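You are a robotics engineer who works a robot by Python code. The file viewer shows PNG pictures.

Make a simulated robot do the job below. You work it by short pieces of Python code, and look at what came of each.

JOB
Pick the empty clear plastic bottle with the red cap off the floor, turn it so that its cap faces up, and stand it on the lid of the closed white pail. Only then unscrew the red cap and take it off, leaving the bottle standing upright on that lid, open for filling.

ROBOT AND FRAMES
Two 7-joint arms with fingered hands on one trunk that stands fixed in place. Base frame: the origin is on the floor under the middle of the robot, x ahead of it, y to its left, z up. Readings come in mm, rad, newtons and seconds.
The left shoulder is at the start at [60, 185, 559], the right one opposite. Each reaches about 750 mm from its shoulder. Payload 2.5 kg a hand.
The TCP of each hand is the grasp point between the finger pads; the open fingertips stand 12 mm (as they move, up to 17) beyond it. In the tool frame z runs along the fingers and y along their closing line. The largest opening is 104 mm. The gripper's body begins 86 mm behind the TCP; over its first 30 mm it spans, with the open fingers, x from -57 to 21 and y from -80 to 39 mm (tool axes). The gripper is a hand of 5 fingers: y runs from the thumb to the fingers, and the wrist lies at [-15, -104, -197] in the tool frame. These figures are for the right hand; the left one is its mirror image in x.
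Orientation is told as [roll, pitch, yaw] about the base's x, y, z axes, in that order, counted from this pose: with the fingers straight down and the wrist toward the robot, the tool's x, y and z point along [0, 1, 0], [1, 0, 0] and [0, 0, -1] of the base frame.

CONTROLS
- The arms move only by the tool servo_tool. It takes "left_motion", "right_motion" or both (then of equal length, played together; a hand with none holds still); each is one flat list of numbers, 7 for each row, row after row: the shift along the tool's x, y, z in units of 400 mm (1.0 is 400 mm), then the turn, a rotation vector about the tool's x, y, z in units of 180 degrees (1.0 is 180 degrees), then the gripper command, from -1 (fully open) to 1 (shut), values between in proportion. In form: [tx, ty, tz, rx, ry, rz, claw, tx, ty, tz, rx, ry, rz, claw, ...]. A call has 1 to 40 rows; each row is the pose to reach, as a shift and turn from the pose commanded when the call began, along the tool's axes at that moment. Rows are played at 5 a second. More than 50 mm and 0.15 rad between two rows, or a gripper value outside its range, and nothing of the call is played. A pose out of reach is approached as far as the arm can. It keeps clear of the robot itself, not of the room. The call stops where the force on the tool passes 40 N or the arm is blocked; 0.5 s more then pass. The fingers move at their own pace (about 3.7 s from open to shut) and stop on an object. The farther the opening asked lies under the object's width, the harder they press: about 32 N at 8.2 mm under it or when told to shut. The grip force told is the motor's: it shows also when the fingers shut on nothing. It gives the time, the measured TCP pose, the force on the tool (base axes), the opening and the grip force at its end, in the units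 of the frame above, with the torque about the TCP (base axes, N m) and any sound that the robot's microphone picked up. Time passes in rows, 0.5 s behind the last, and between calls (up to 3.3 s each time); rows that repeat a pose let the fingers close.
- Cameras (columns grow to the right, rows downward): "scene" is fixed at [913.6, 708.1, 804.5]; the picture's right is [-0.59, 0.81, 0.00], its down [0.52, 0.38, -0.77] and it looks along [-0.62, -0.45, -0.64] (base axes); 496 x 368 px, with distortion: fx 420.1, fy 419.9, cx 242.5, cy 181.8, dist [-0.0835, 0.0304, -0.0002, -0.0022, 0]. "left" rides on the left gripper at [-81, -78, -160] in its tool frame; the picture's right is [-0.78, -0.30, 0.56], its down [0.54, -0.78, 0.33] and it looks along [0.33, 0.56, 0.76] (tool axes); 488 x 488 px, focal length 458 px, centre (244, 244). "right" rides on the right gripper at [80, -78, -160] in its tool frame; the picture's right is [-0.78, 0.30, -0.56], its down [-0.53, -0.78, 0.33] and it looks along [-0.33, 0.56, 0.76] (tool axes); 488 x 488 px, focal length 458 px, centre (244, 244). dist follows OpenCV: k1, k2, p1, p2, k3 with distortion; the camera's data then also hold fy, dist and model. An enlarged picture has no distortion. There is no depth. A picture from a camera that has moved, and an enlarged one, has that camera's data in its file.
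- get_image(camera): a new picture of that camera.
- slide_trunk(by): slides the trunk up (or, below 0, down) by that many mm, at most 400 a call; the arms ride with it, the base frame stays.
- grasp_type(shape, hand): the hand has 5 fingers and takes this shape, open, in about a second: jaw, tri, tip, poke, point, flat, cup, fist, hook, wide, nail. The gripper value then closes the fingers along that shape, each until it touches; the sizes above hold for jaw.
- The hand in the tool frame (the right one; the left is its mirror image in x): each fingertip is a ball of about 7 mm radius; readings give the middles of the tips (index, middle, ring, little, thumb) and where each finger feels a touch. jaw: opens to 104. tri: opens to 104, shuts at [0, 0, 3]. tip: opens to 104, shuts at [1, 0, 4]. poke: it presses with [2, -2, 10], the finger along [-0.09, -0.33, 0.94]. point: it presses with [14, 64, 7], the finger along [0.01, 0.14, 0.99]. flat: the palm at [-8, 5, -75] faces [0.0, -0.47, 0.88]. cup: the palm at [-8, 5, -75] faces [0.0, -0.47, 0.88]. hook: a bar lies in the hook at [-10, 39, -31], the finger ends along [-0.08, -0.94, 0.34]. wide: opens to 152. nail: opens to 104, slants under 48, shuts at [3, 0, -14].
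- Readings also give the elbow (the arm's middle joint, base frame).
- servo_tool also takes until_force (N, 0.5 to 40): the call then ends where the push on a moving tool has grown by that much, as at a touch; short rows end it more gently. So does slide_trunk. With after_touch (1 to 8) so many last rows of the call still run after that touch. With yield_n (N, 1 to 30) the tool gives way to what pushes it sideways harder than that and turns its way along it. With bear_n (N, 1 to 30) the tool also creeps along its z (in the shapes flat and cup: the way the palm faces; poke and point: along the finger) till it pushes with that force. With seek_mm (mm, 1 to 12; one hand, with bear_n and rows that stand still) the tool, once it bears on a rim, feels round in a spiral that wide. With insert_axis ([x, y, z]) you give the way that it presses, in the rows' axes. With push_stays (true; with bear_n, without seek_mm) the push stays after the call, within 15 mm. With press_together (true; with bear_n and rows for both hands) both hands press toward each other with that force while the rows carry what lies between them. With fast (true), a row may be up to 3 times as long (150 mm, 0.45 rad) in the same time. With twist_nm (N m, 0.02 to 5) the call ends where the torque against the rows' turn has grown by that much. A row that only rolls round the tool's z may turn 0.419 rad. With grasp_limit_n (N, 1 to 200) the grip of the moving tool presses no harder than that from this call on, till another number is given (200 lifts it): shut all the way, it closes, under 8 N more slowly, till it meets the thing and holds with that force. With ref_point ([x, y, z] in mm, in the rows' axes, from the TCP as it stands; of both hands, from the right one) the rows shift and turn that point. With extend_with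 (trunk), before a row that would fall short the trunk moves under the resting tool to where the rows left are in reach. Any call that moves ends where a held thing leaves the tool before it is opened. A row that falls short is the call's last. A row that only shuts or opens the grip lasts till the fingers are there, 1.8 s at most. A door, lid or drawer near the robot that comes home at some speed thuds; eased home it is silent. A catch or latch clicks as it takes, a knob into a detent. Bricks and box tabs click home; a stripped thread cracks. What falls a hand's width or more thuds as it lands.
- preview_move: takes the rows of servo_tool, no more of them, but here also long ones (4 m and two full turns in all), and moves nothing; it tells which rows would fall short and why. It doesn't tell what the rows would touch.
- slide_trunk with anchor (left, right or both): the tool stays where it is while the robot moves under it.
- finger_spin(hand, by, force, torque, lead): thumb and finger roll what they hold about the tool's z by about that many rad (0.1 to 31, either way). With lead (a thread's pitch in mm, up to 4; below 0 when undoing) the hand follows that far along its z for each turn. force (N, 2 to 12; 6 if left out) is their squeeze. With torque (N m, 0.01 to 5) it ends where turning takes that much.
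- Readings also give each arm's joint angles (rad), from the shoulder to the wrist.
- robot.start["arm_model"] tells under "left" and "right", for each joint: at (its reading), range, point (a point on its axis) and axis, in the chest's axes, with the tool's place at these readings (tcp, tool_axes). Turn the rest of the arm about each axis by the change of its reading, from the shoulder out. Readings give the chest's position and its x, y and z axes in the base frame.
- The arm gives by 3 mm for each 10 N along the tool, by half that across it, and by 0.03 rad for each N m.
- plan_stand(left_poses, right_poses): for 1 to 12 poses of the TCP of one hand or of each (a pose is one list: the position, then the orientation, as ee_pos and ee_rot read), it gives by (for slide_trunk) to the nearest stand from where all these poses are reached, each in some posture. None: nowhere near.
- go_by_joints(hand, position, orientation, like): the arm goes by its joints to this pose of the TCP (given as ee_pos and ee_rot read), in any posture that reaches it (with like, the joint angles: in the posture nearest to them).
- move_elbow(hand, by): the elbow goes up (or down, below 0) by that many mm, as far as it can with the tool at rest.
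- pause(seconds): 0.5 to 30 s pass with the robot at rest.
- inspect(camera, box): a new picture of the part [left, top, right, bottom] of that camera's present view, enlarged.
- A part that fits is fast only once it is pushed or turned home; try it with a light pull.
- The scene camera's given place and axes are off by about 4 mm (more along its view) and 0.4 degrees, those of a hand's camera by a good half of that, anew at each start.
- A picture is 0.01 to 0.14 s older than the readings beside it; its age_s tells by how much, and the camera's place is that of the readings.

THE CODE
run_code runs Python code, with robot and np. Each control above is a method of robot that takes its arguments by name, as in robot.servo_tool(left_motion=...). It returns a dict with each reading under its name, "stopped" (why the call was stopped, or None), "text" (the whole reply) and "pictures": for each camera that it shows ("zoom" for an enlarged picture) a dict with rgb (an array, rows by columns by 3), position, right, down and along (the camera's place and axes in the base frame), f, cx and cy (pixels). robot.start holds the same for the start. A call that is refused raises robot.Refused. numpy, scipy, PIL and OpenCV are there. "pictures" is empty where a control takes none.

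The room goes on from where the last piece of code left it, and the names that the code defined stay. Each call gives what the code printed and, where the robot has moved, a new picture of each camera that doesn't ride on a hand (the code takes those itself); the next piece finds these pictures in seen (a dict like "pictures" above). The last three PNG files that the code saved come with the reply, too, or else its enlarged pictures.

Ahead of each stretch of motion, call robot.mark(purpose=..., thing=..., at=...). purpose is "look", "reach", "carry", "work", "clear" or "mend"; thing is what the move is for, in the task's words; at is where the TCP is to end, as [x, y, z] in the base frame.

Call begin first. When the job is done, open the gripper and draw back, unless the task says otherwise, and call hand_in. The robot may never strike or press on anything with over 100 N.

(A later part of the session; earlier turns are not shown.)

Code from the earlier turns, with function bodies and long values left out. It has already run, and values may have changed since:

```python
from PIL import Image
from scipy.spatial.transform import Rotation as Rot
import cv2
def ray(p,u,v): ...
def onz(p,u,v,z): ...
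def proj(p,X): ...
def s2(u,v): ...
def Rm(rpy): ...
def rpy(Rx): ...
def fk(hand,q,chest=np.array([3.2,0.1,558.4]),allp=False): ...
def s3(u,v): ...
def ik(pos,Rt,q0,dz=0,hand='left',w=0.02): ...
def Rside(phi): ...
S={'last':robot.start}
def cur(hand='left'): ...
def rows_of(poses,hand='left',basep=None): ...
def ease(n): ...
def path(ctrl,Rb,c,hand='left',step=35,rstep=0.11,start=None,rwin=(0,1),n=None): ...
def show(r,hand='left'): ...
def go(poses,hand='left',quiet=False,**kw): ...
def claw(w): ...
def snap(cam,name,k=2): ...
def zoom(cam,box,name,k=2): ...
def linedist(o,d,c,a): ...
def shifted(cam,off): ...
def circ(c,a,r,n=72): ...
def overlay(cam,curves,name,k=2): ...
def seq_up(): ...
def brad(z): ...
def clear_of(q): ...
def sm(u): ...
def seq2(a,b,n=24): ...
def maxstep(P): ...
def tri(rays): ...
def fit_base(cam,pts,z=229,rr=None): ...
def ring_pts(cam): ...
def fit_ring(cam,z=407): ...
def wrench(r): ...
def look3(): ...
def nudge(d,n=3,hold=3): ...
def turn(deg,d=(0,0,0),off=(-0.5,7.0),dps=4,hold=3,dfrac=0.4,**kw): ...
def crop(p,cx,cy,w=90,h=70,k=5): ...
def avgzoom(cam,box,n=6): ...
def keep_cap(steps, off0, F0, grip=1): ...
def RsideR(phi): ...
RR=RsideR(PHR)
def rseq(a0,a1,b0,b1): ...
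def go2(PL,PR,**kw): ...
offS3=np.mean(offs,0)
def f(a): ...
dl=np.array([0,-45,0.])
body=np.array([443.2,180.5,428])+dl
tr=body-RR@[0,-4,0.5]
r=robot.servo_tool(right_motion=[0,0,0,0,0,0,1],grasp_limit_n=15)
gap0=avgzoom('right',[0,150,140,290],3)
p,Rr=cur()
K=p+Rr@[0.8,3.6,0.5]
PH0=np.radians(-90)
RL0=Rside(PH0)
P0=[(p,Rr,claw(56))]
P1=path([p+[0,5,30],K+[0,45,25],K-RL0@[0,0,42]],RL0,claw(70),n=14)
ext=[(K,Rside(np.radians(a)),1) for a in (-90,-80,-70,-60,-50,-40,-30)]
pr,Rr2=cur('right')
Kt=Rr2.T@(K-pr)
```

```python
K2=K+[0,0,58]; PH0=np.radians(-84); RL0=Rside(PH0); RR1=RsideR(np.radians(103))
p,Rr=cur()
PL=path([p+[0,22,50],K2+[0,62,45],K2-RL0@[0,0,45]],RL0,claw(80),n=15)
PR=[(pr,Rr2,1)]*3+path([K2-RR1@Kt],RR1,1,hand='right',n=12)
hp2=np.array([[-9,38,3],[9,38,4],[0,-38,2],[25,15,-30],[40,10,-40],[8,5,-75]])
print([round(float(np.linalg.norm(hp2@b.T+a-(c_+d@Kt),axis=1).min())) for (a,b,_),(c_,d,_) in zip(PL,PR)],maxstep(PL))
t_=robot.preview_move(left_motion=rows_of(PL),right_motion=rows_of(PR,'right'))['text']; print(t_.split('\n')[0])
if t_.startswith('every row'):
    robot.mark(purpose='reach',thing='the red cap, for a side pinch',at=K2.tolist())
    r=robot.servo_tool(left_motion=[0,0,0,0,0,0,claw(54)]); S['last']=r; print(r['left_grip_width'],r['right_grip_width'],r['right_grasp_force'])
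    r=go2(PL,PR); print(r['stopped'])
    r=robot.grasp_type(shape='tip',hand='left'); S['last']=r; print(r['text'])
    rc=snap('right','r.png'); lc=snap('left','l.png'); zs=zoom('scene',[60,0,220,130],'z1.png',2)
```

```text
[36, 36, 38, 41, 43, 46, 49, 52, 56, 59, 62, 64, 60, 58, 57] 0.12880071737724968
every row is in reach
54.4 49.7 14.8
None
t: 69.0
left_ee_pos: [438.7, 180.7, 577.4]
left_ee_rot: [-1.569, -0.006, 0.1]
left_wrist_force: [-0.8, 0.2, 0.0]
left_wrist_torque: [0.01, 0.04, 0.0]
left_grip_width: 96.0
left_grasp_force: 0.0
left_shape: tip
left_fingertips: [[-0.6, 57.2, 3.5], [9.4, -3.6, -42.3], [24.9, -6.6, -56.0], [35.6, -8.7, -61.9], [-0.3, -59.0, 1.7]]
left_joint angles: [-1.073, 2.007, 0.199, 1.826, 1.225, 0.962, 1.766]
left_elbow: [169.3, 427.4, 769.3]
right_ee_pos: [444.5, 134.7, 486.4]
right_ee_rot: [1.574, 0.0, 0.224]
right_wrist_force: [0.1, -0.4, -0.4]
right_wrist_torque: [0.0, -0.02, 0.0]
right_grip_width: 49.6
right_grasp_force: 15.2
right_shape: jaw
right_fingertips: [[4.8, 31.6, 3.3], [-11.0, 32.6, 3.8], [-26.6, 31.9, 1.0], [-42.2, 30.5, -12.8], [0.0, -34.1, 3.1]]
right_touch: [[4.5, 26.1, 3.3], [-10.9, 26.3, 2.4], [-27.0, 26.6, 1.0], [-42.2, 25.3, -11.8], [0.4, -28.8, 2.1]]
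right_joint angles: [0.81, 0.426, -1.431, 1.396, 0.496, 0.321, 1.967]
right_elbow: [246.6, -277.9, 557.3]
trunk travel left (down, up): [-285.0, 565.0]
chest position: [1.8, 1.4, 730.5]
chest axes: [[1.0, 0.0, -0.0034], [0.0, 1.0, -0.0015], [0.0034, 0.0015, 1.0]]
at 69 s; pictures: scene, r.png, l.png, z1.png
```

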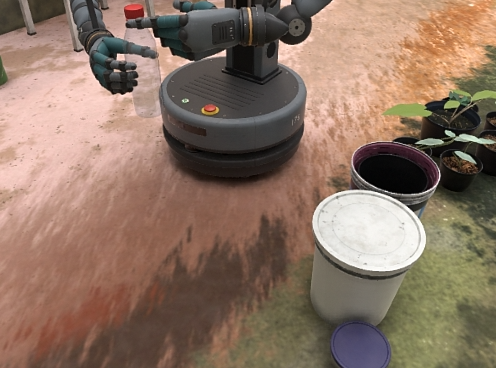

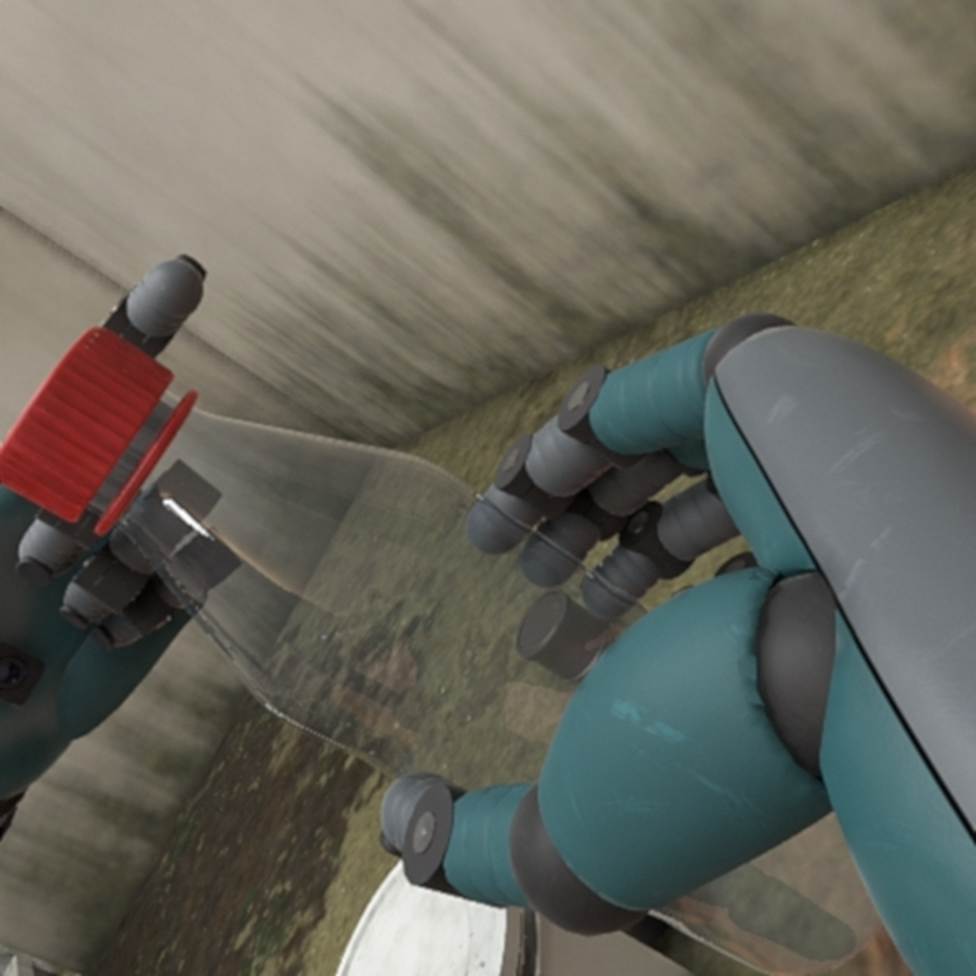

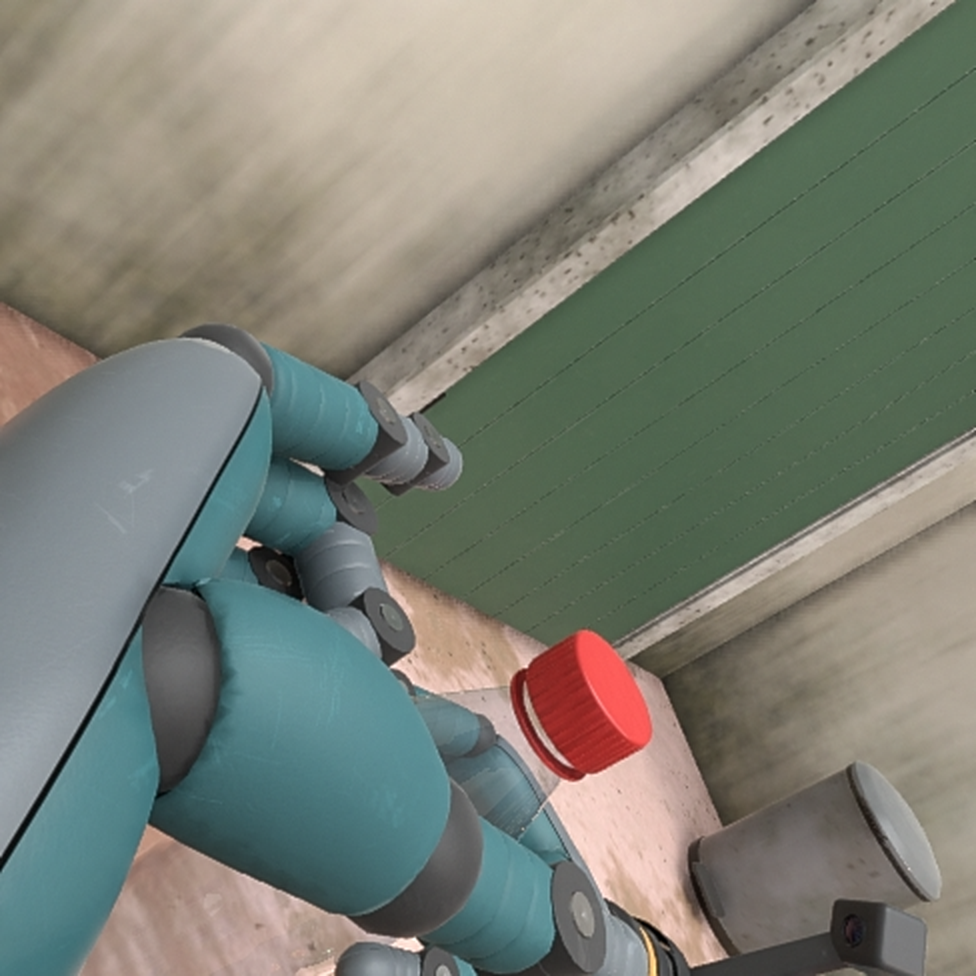

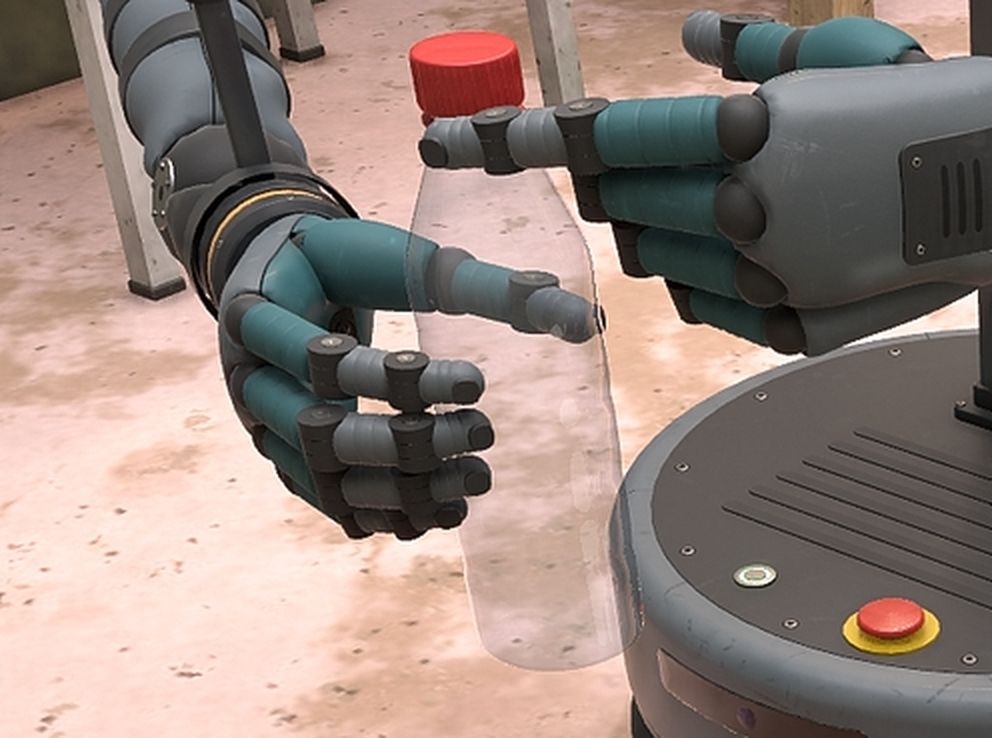

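```python
p,Rr=cur(); pr,Rr2=cur('right')
def on_toolx(cam,q,x):
    o,d=ray(cam,*s2(*q)); o=Rr.T@(o-p); d=Rr.T@d; return o+d*(x-o[0])/d[0]
print('middle DIP',on_toolx(lc,(390,620),2),'middle PIP',on_toolx(lc,(354,503),1),'ring PIP',on_toolx(lc,(280,572),18))
Kp=pr+Rr2@Kt; print('predicted',Kp,(proj(lc,Kp)[0]+.5)*2,(proj(rc,Kp)[0]+.5)*2,(proj(shifted(zs,offS3),Kp)[0]+.5)*2)
print(tri([ray(lc,*s2(588,704)),ray(rc,*s2(84,425)),ray(shifted(zs,offS3),*s2(467,75))]))
o,d=ray(lc,*s2(588,704)); o=Rr.T@(o-p); d=Rr.T@d; print('left cam, at z=45:',o+d*(45-o[2])/d[2],'pred',Rr.T@(Kp-p))
```

```text
middle DIP [  2.      1.26  -34.393] middle PIP [  1.     26.771 -37.115] ring PIP [ 18.     19.089 -42.497]
predicted [443.697 133.818 576.306] [602.316 694.177] [ 67.214 423.428] [470.665  69.776]
(array([444.009, 132.485, 573.176]), [1.87, 0.85, 1.24])
left cam, at z=45: [ 4.644 -1.097 45.   ] pred [ 1.011  0.285 47.149]
at 69 s; pictures: none, as the robot has not moved
```

```python
Kc=np.array([444,133.3,574.2])
tg=Kc-RL0@[-0.6,0.5,2.0]
robot.mark(purpose='reach',thing='the red cap, for a side pinch',at=tg.tolist())
P=path([tg],RL0,claw(46),n=8)
r=go(P,quiet=True); print(r['stopped'],r['left_ee_pos'],r['left_ee_rot'],r['left_grip_width'],r['left_fingertips'],r['left_joint angles'])
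rc=snap('right','r.png'); lc=snap('left','l.png'); zs=zoom('scene',[95,0,185,66],'z1.png',2)
```

```text
None [441.9, 134.9, 574.6] [-1.57, -0.003, 0.106] 46.1 [[-0.4, 29.8, 3.3], [9.2, -2.7, -47.9], [24.9, -6.6, -56.0], [37.2, -8.1, -62.2], [0.2, -30.8, 3.0]] [-1.166, 2.124, 0.278, 1.916, 1.447, 0.956, 1.562]
at 71 s; pictures: scene, r.png, l.png, z1.png
```

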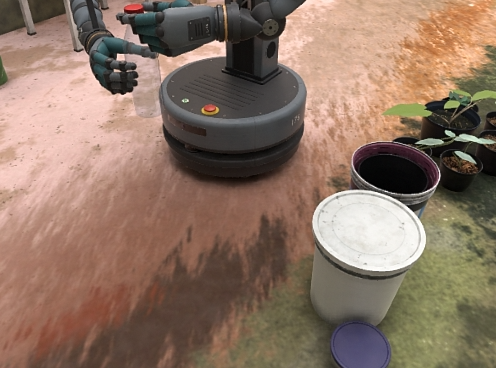

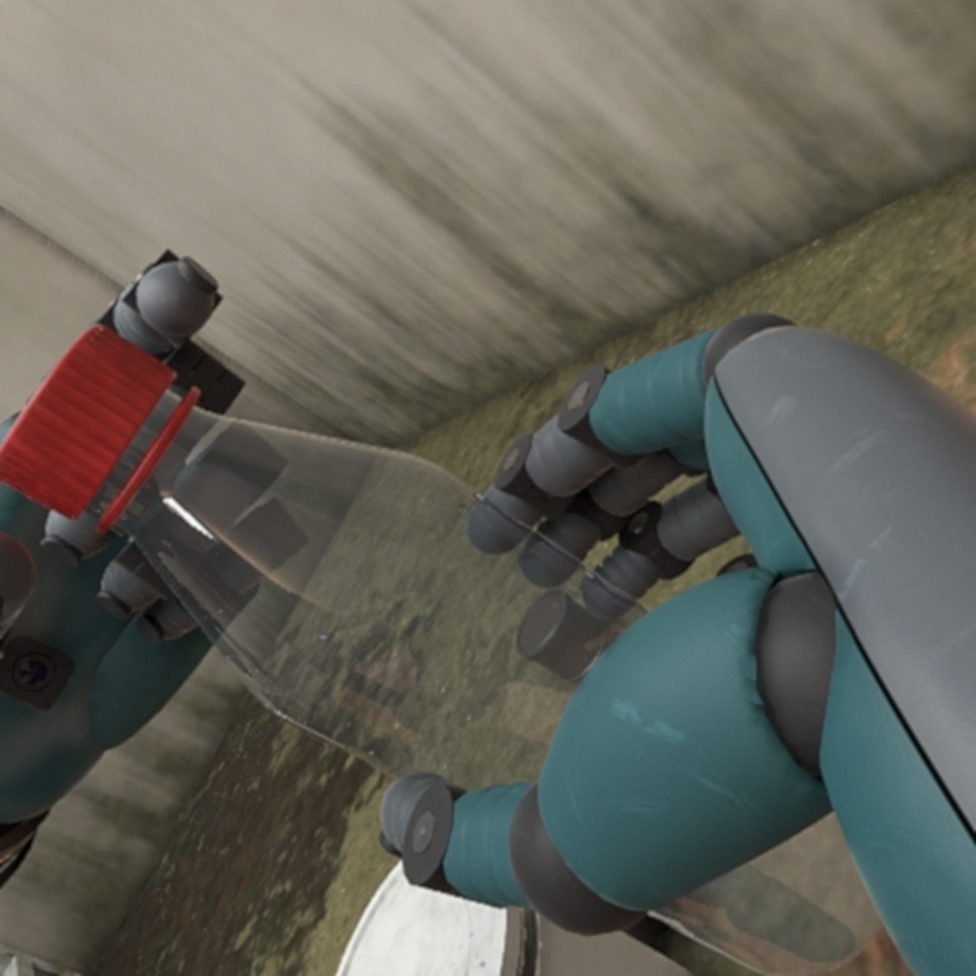

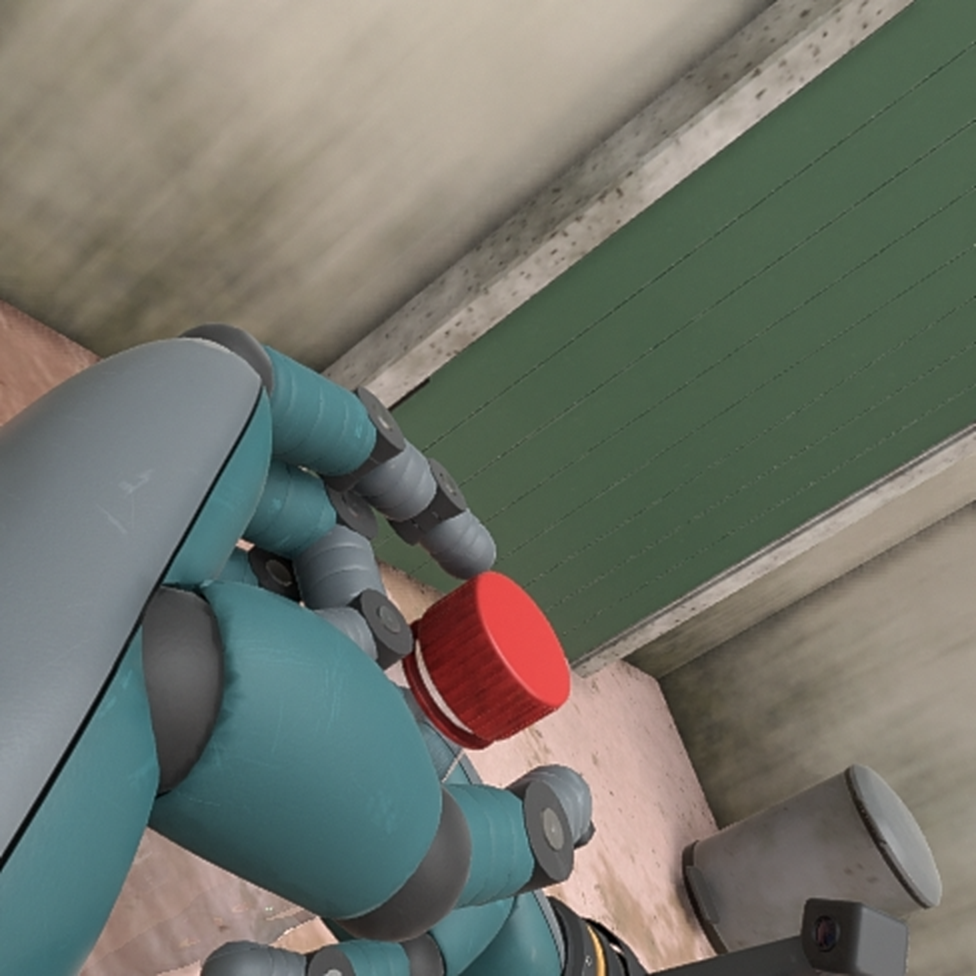

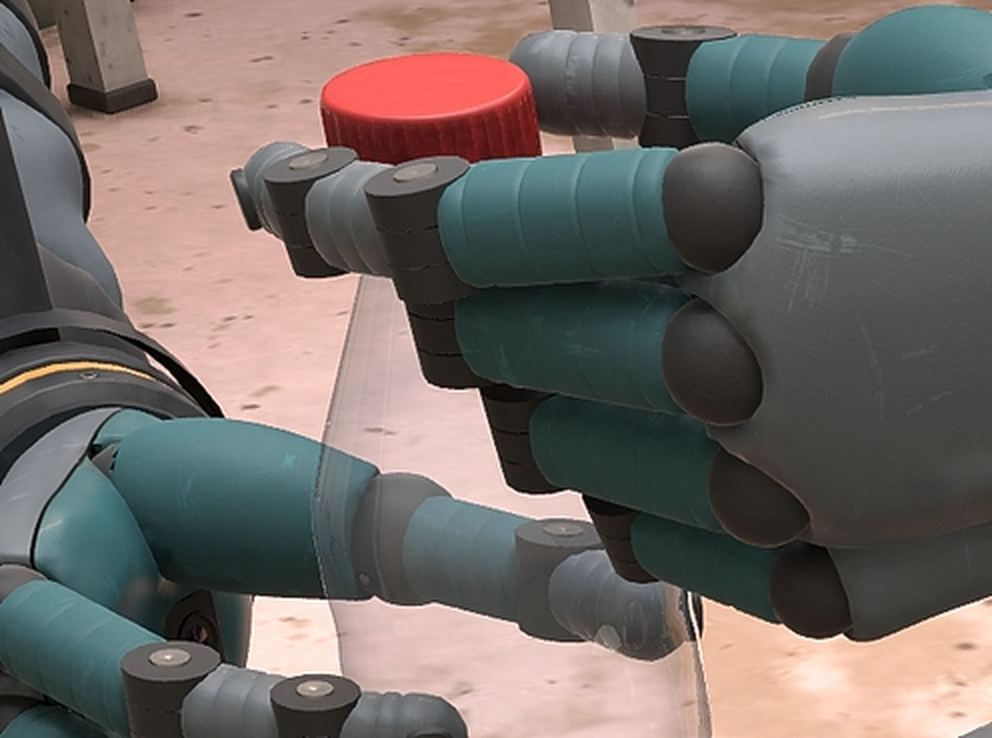

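```python
def both(r):
    print('t',r['t'],'stop',r['stopped'],[l for l in r['text'].split('\n') if not l.startswith(('left','right','t:','trunk','chest'))])
    for h in ('left','right'):
        print(' ',h,r[h+'_ee_pos'],r[h+'_ee_rot'],'F',r.get(h+'_mean force',r[h+'_wrist_force']),'T',r[h+'_wrist_torque'],'w',r[h+'_grip_width'],r[h+'_grasp_force'],r.get(h+'_touch'))
r=robot.servo_tool(left_motion=[0.5/400,0.5/400,-1.5/400,0,0,0,claw(38), 0.5/400,0.5/400,-1.5/400,0,0,0,1],grasp_limit_n=200); S['last']=r; both(r)
rc=snap('right','r.png'); lc=snap('left','l.png'); zs=zoom('scene',[95,0,185,66],'z1.png',2)
```

```text
t 73.1 stop None []
  left [442.5, 136.3, 573.2] [-1.57, -0.003, 0.106] F [-0.1, 0.2, 0.0] T [0.0, -0.05, 0.04] w 22.7 32.5 [[-0.5, 16.3, 2.3], None, None, None, [-0.3, -13.6, 1.9]]
  right [444.5, 135.0, 486.3] [1.573, 0.002, 0.226] F [-0.6, 0.4, -0.3] T [-0.04, -0.03, 0.0] w 49.6 15.1 [[5.2, 27.4, 4.0], [-10.3, 27.3, 3.5], [-27.0, 27.5, 1.1], [-42.5, 25.1, -11.7], [-0.1, -28.4, 1.6]]
at 73 s; pictures: scene, r.png, l.png, z1.png
```

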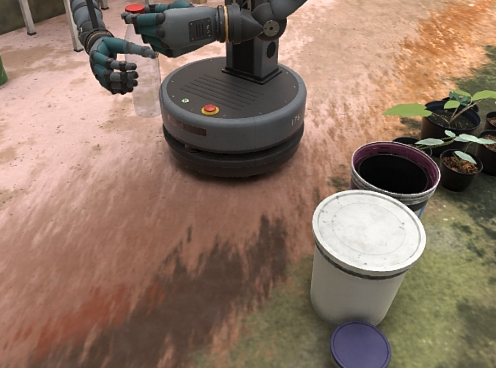

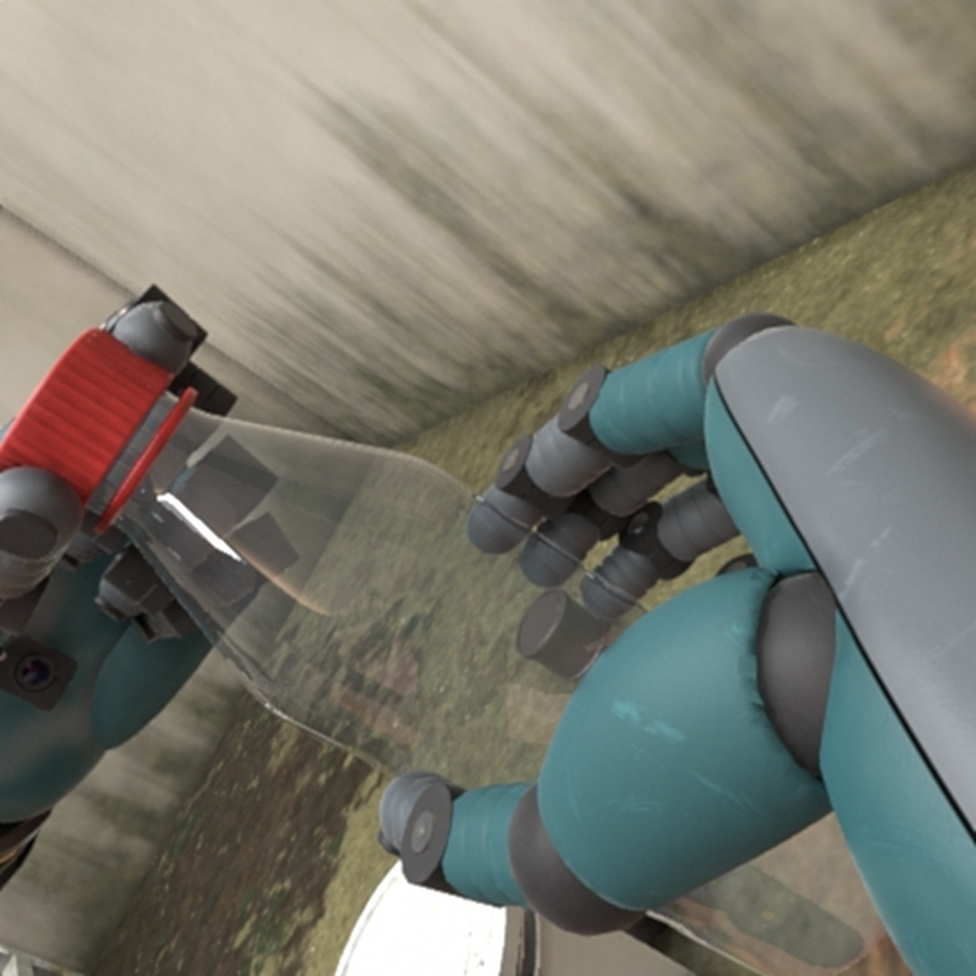

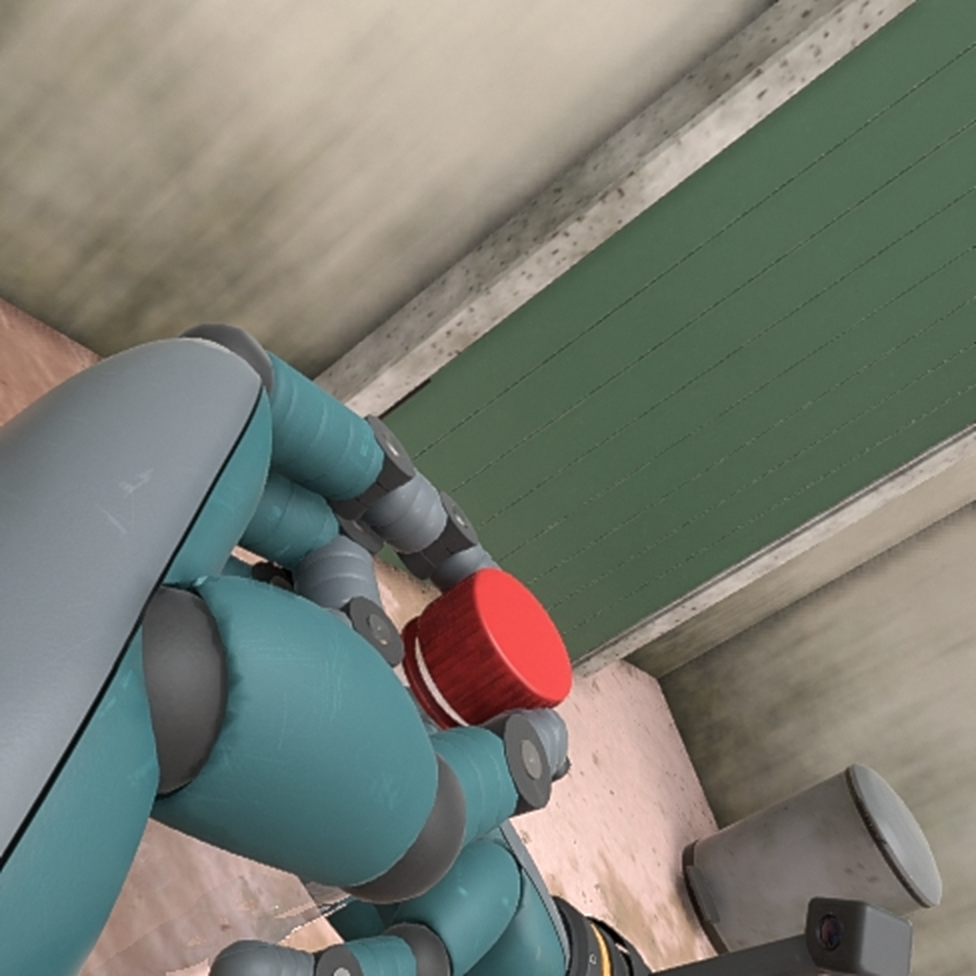

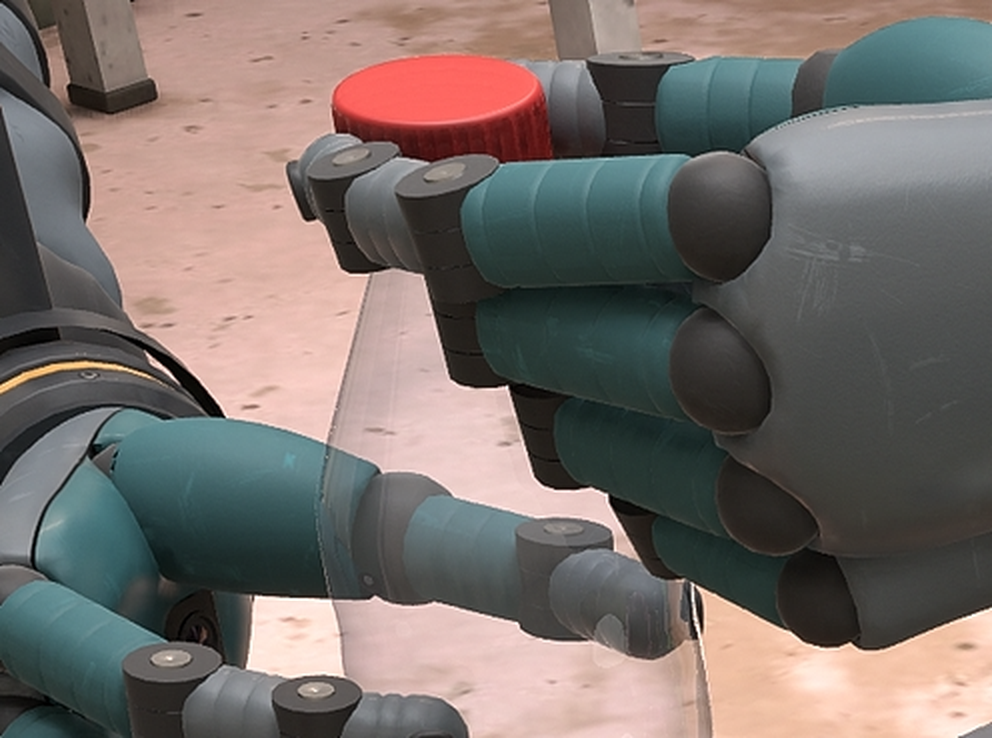

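```python
def gap_of(pz):
    im=pz['rgb'].astype(float); m=((im[...,0]>1.7*im[...,1])&(im[...,0]>1.7*im[...,2])&(im[...,0]>50)).astype(np.uint8)
    n,lab,st,cen=cv2.connectedComponentsWithStats(m); o=np.argsort(-st[1:,4])[:2]+1
    ring=np.argwhere(lab==o[1])[:,::-1].astype(float); cap=np.argwhere(lab==o[0])[:,::-1].astype(float)
    c0=ring.mean(0); u,s_,vt=np.linalg.svd(ring-c0,full_matrices=False); a,nn=vt
    if (cap.mean(0)-c0)@nn<0: nn=-nn
    Ln=np.ptp((ring-c0)@a); sel=np.abs((cap-c0)@a)<30; selr=np.abs((ring-c0)@a)<30
    return (np.sort((cap[sel]-c0)@nn)[:120].mean()-np.sort((ring[selr]-c0)@nn)[:120].mean())/Ln*32.6,Ln
gap1=zoom('right',[0,150,140,290],None); print(gap_of(gap0),gap_of(gap1))
def twistR(deg,dps=5,dz=0):
    p,Rr=cur(); pr,Rq=cur('right'); piv=p+Rr@[0,1.3,1.8]; n=int(np.ceil(abs(deg)/dps)); P=[]
    for i in range(1,n+1):
        Rc=Rot.from_rotvec([0,0,np.radians(deg)*i/n]).as_matrix(); P.append((piv+Rc@(pr-piv)+[0,0,dz*i/n],Rc@Rq,1))
    r=go(P,'right',quiet=True); both(r); return r
robot.mark(purpose='work',thing='the red cap: break it loose',at=cur('right')[0].tolist())
r=twistR(-22)
gap2=zoom('right',[0,150,140,290],'z2.png'); print(gap_of(gap2))
rc=snap('right','r.png'); lc=snap('left','l.png')
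```

```text
(np.float64(6.423122517772155), np.float64(298.68079653885525)) (np.float64(6.431923714452159), np.float64(295.86395540995545))
t 74.5 stop None []
  left [442.3, 136.7, 573.1] [-1.57, -0.001, 0.099] F [0.1, 0.3, 0.4] T [0.01, 0.02, -0.21] w 24.0 31.8 [[0.5, 18.7, 1.9], None, None, None, [-0.9, -11.2, 2.0]]
  right [444.8, 134.5, 486.2] [1.575, -0.002, -0.155] F [-0.6, 1.0, -0.5] T [0.02, -0.01, 0.2] w 49.6 14.8 [[5.8, 27.8, 5.1], [-10.1, 27.5, 4.9], [-28.3, 26.8, 1.0], [-41.9, 24.5, -11.7], [-0.1, -28.4, 2.1]]
(np.float64(6.645108468112236), np.float64(293.4503713796505))
at 74 s; pictures: scene, z2.png, r.png, l.png
```

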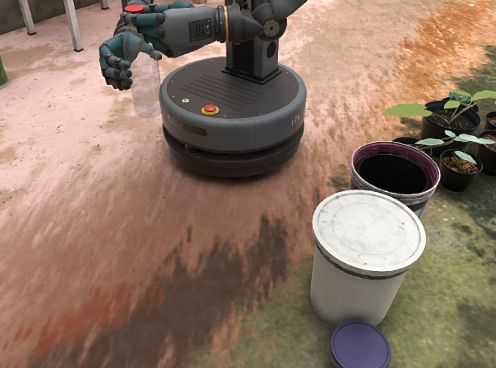

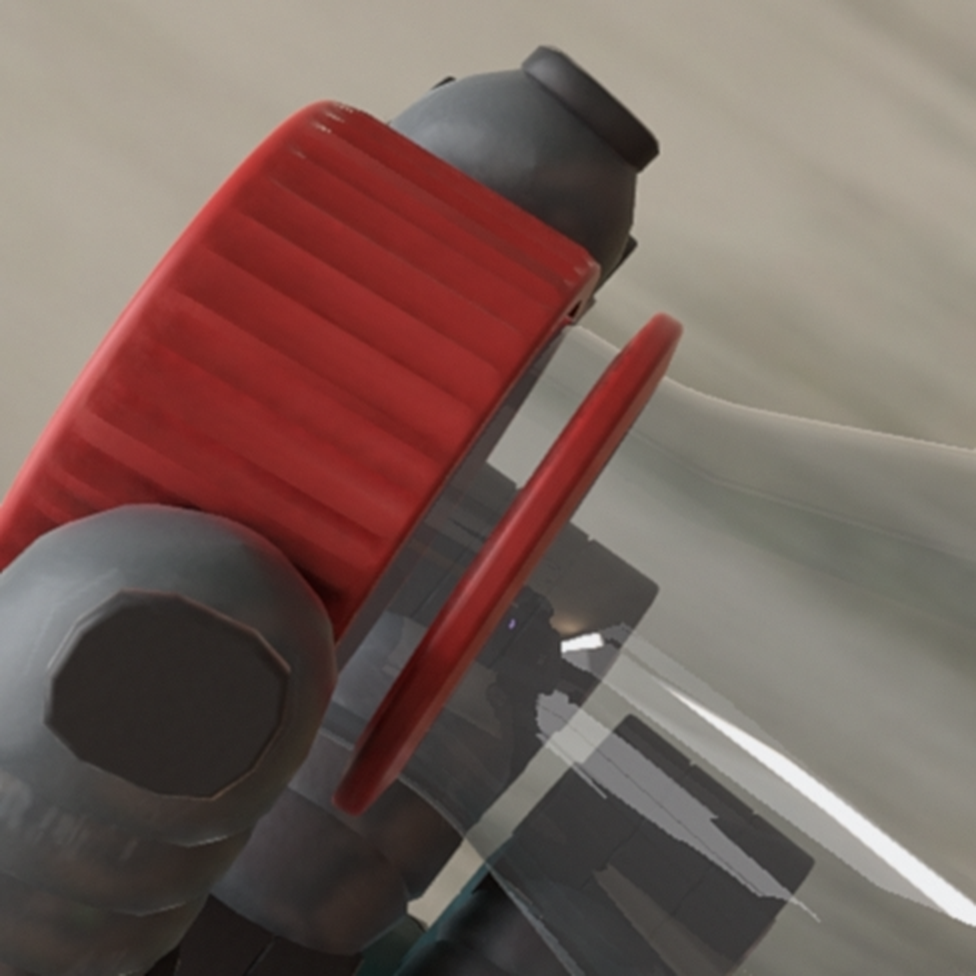

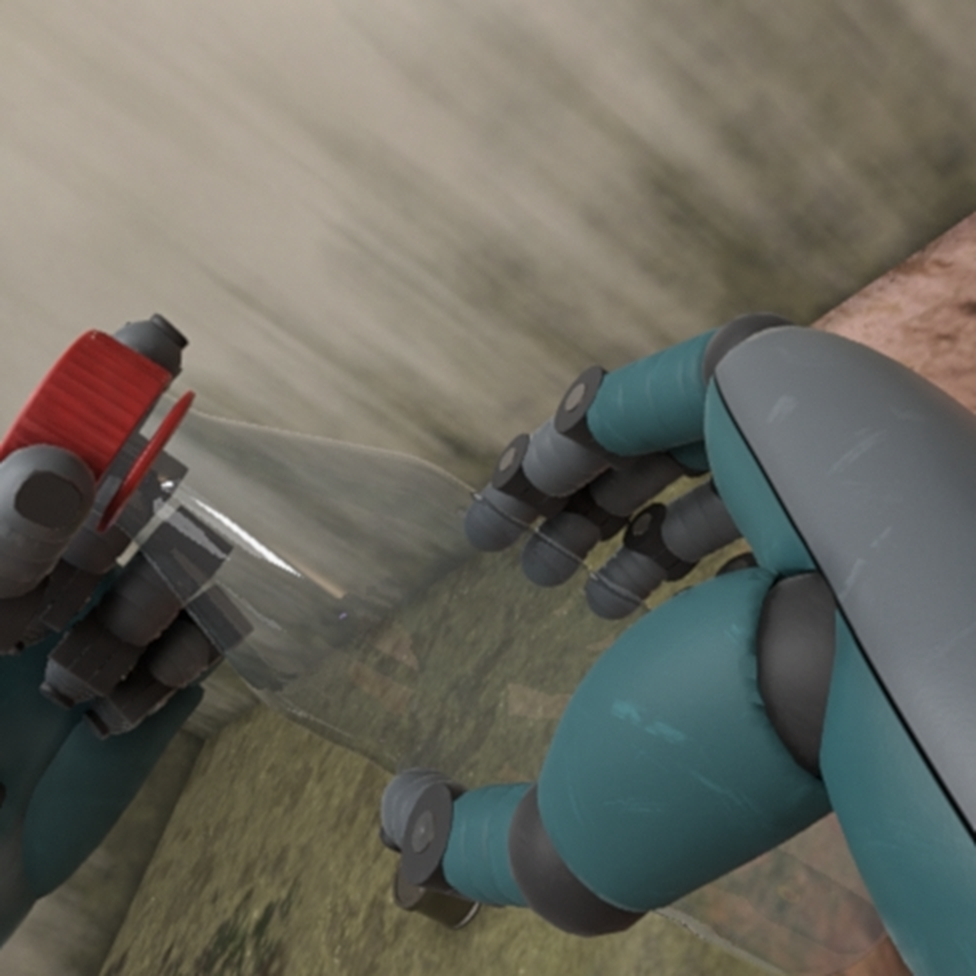

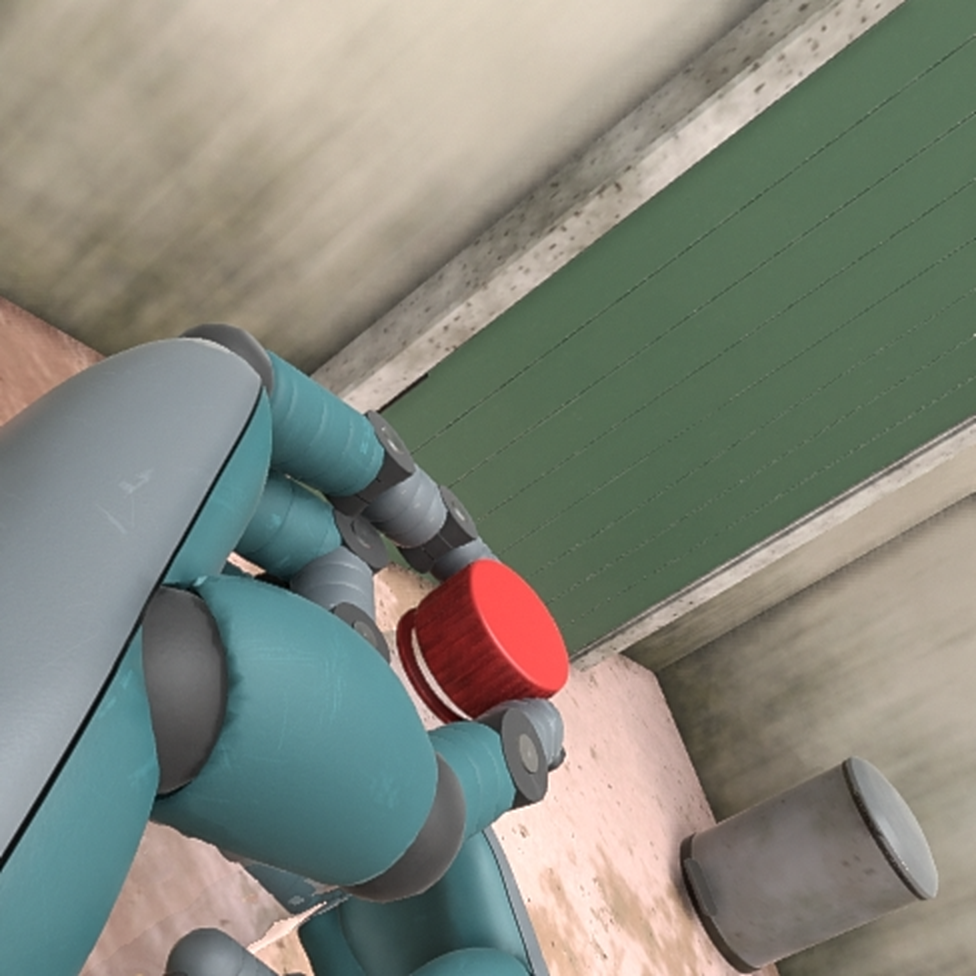

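```python
r=twistR(-22,dz=-0.3)
gap3=zoom('right',[0,150,140,290],'z2.png'); print(gap_of(gap3))
rc=snap('right','r.png'); lc=snap('left','l.png')
```

```text
t 77.2 stop None []
  left [442.4, 136.5, 573.1] [-1.569, -0.001, 0.107] F [0.7, -0.3, 0.3] T [-0.01, 0.04, -0.03] w 24.1 32.2 [[0.0, 17.2, 2.4], None, None, None, [-0.3, -13.5, 2.5]]
  right [445.0, 133.4, 486.3] [1.574, 0.005, -0.548] F [0.5, -0.2, 0.9] T [-0.05, 0.02, 0.1] w 49.4 15.3 [[6.1, 26.9, 5.9], [-11.0, 26.8, 4.2], [-28.9, 27.4, 1.8], [-42.6, 24.5, -12.3], [-0.9, -29.5, 2.6]]
(np.float64(7.019517464953327), np.float64(295.50366630456455))
at 77 s; pictures: scene, z2.png, r.png, l.png
```

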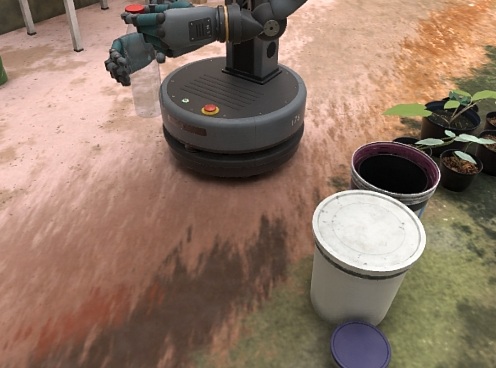

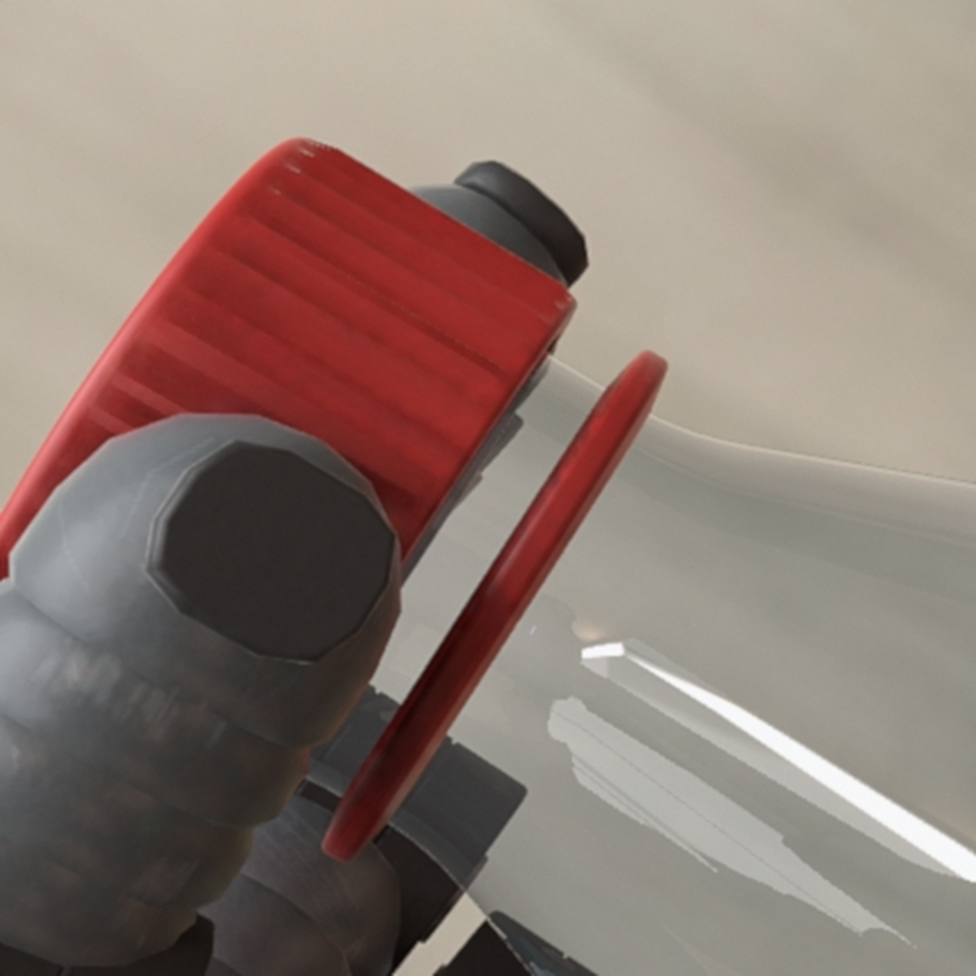

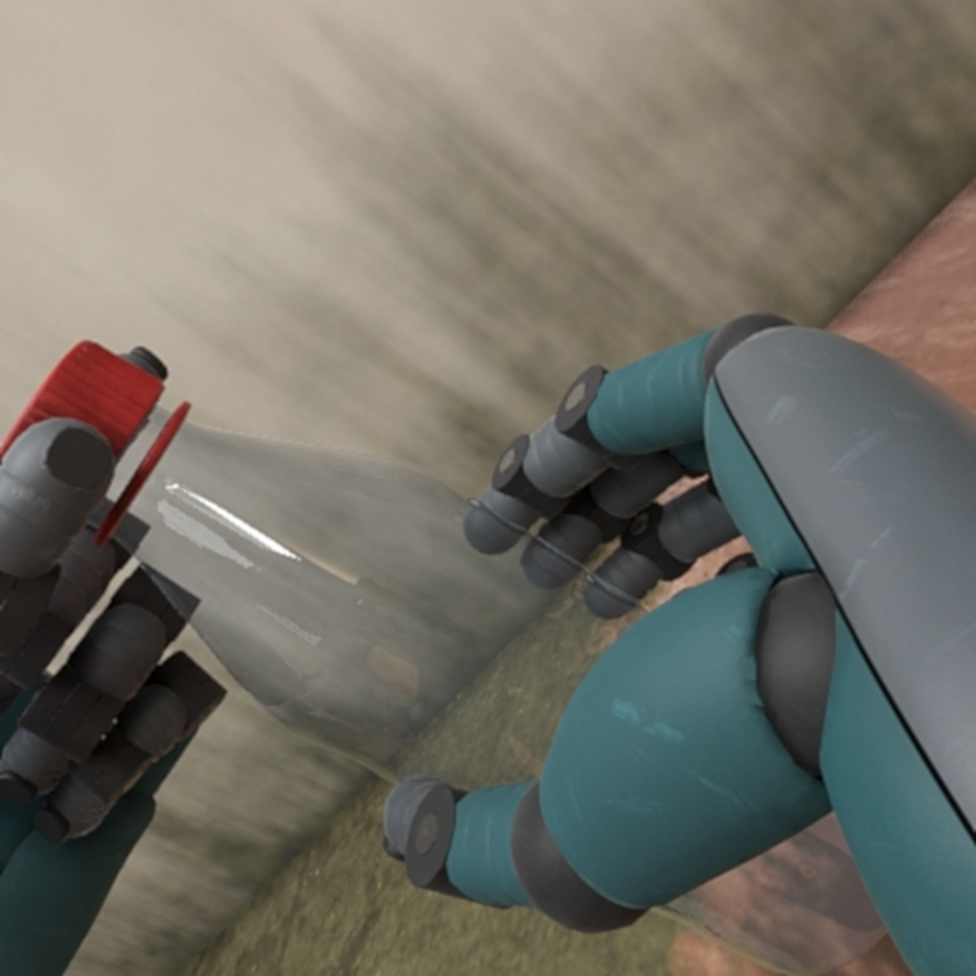

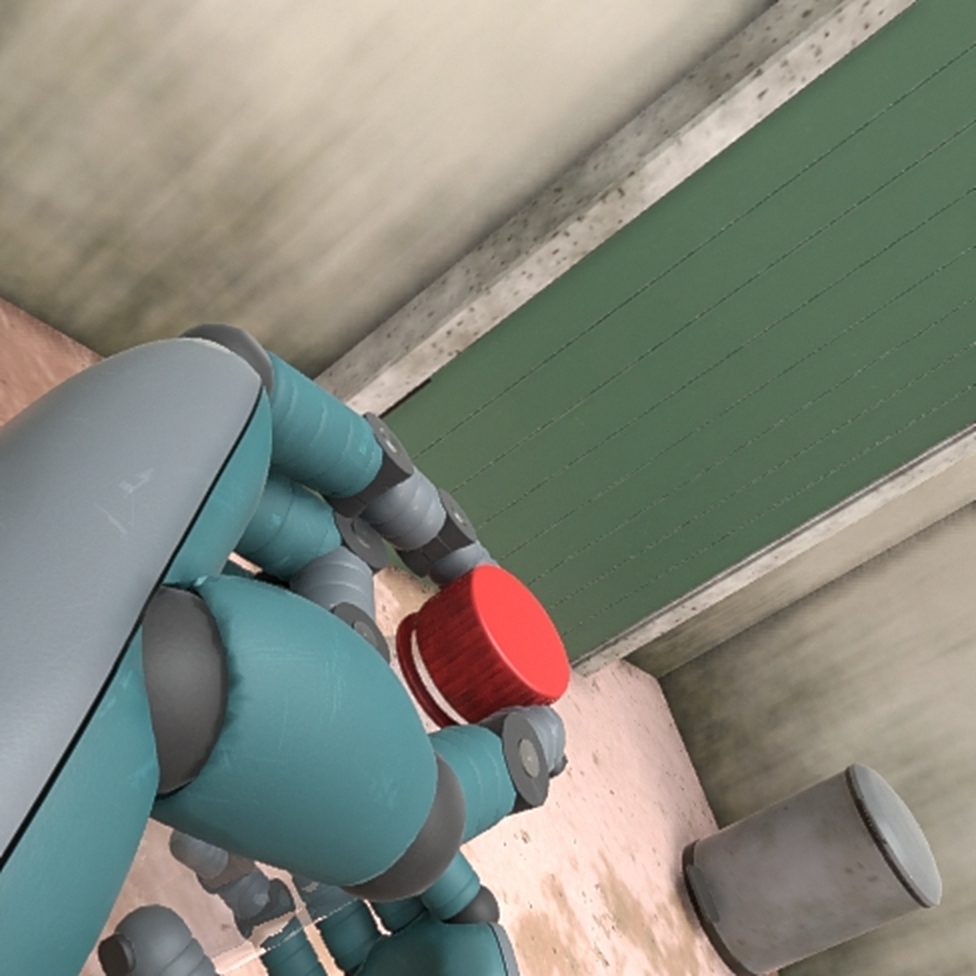

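```python
p,Rr=cur(); piv=p+Rr@[0,1.8,2.2]; P=[]
for i in range(1,4):
    Rc=Rot.from_rotvec([0,0,np.radians(5)*i]).as_matrix(); P.append((piv+Rc@(p-piv)+[0,0,0.07*i],Rc@Rr,1))
t_=robot.preview_move(left_motion=rows_of(P))['text']; print(t_.split('\n')[0])
if t_.startswith('every row'):
    robot.mark(purpose='work',thing='the red cap: break it loose',at=P[-1][0].tolist())
    r=go(P,quiet=True); both(r); print(r['left_joint angles'],r['right_joint angles'])
gap4=zoom('right',[0,150,140,290],'z2.png'); print(gap_of(gap4))
zs=zoom('scene',[60,0,220,130],'z1.png',2); lc=snap('left','l.png')
```

```text
every row is in reach
t 78.3 stop None []
  left [442.6, 136.2, 573.6] [-1.569, 0.004, 0.369] F [0.7, -1.2, 0.7] T [0.0, -0.01, -0.03] w 24.1 32.4 [[-0.4, 17.6, 1.5], None, None, None, [0.0, -13.5, 2.0]]
  right [444.9, 133.7, 486.5] [1.573, 0.003, -0.546] F [-0.3, 1.5, -0.5] T [-0.07, 0.03, 0.03] w 49.4 14.8 [[5.8, 26.9, 4.8], [-10.8, 26.9, 3.7], [-28.2, 26.0, 1.3], [-42.7, 25.1, -10.9], [-1.6, -29.7, 1.4]]
[-1.157, 2.14, 0.229, 2.138, 1.883, 1.075, 1.148] [0.031, 0.005, -0.843, 1.677, -1.316, -0.482, 2.889]
(np.float64(24.36616903149144), np.float64(298.14141136265414))
at 78 s; pictures: scene, z2.png, z1.png, l.png
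```

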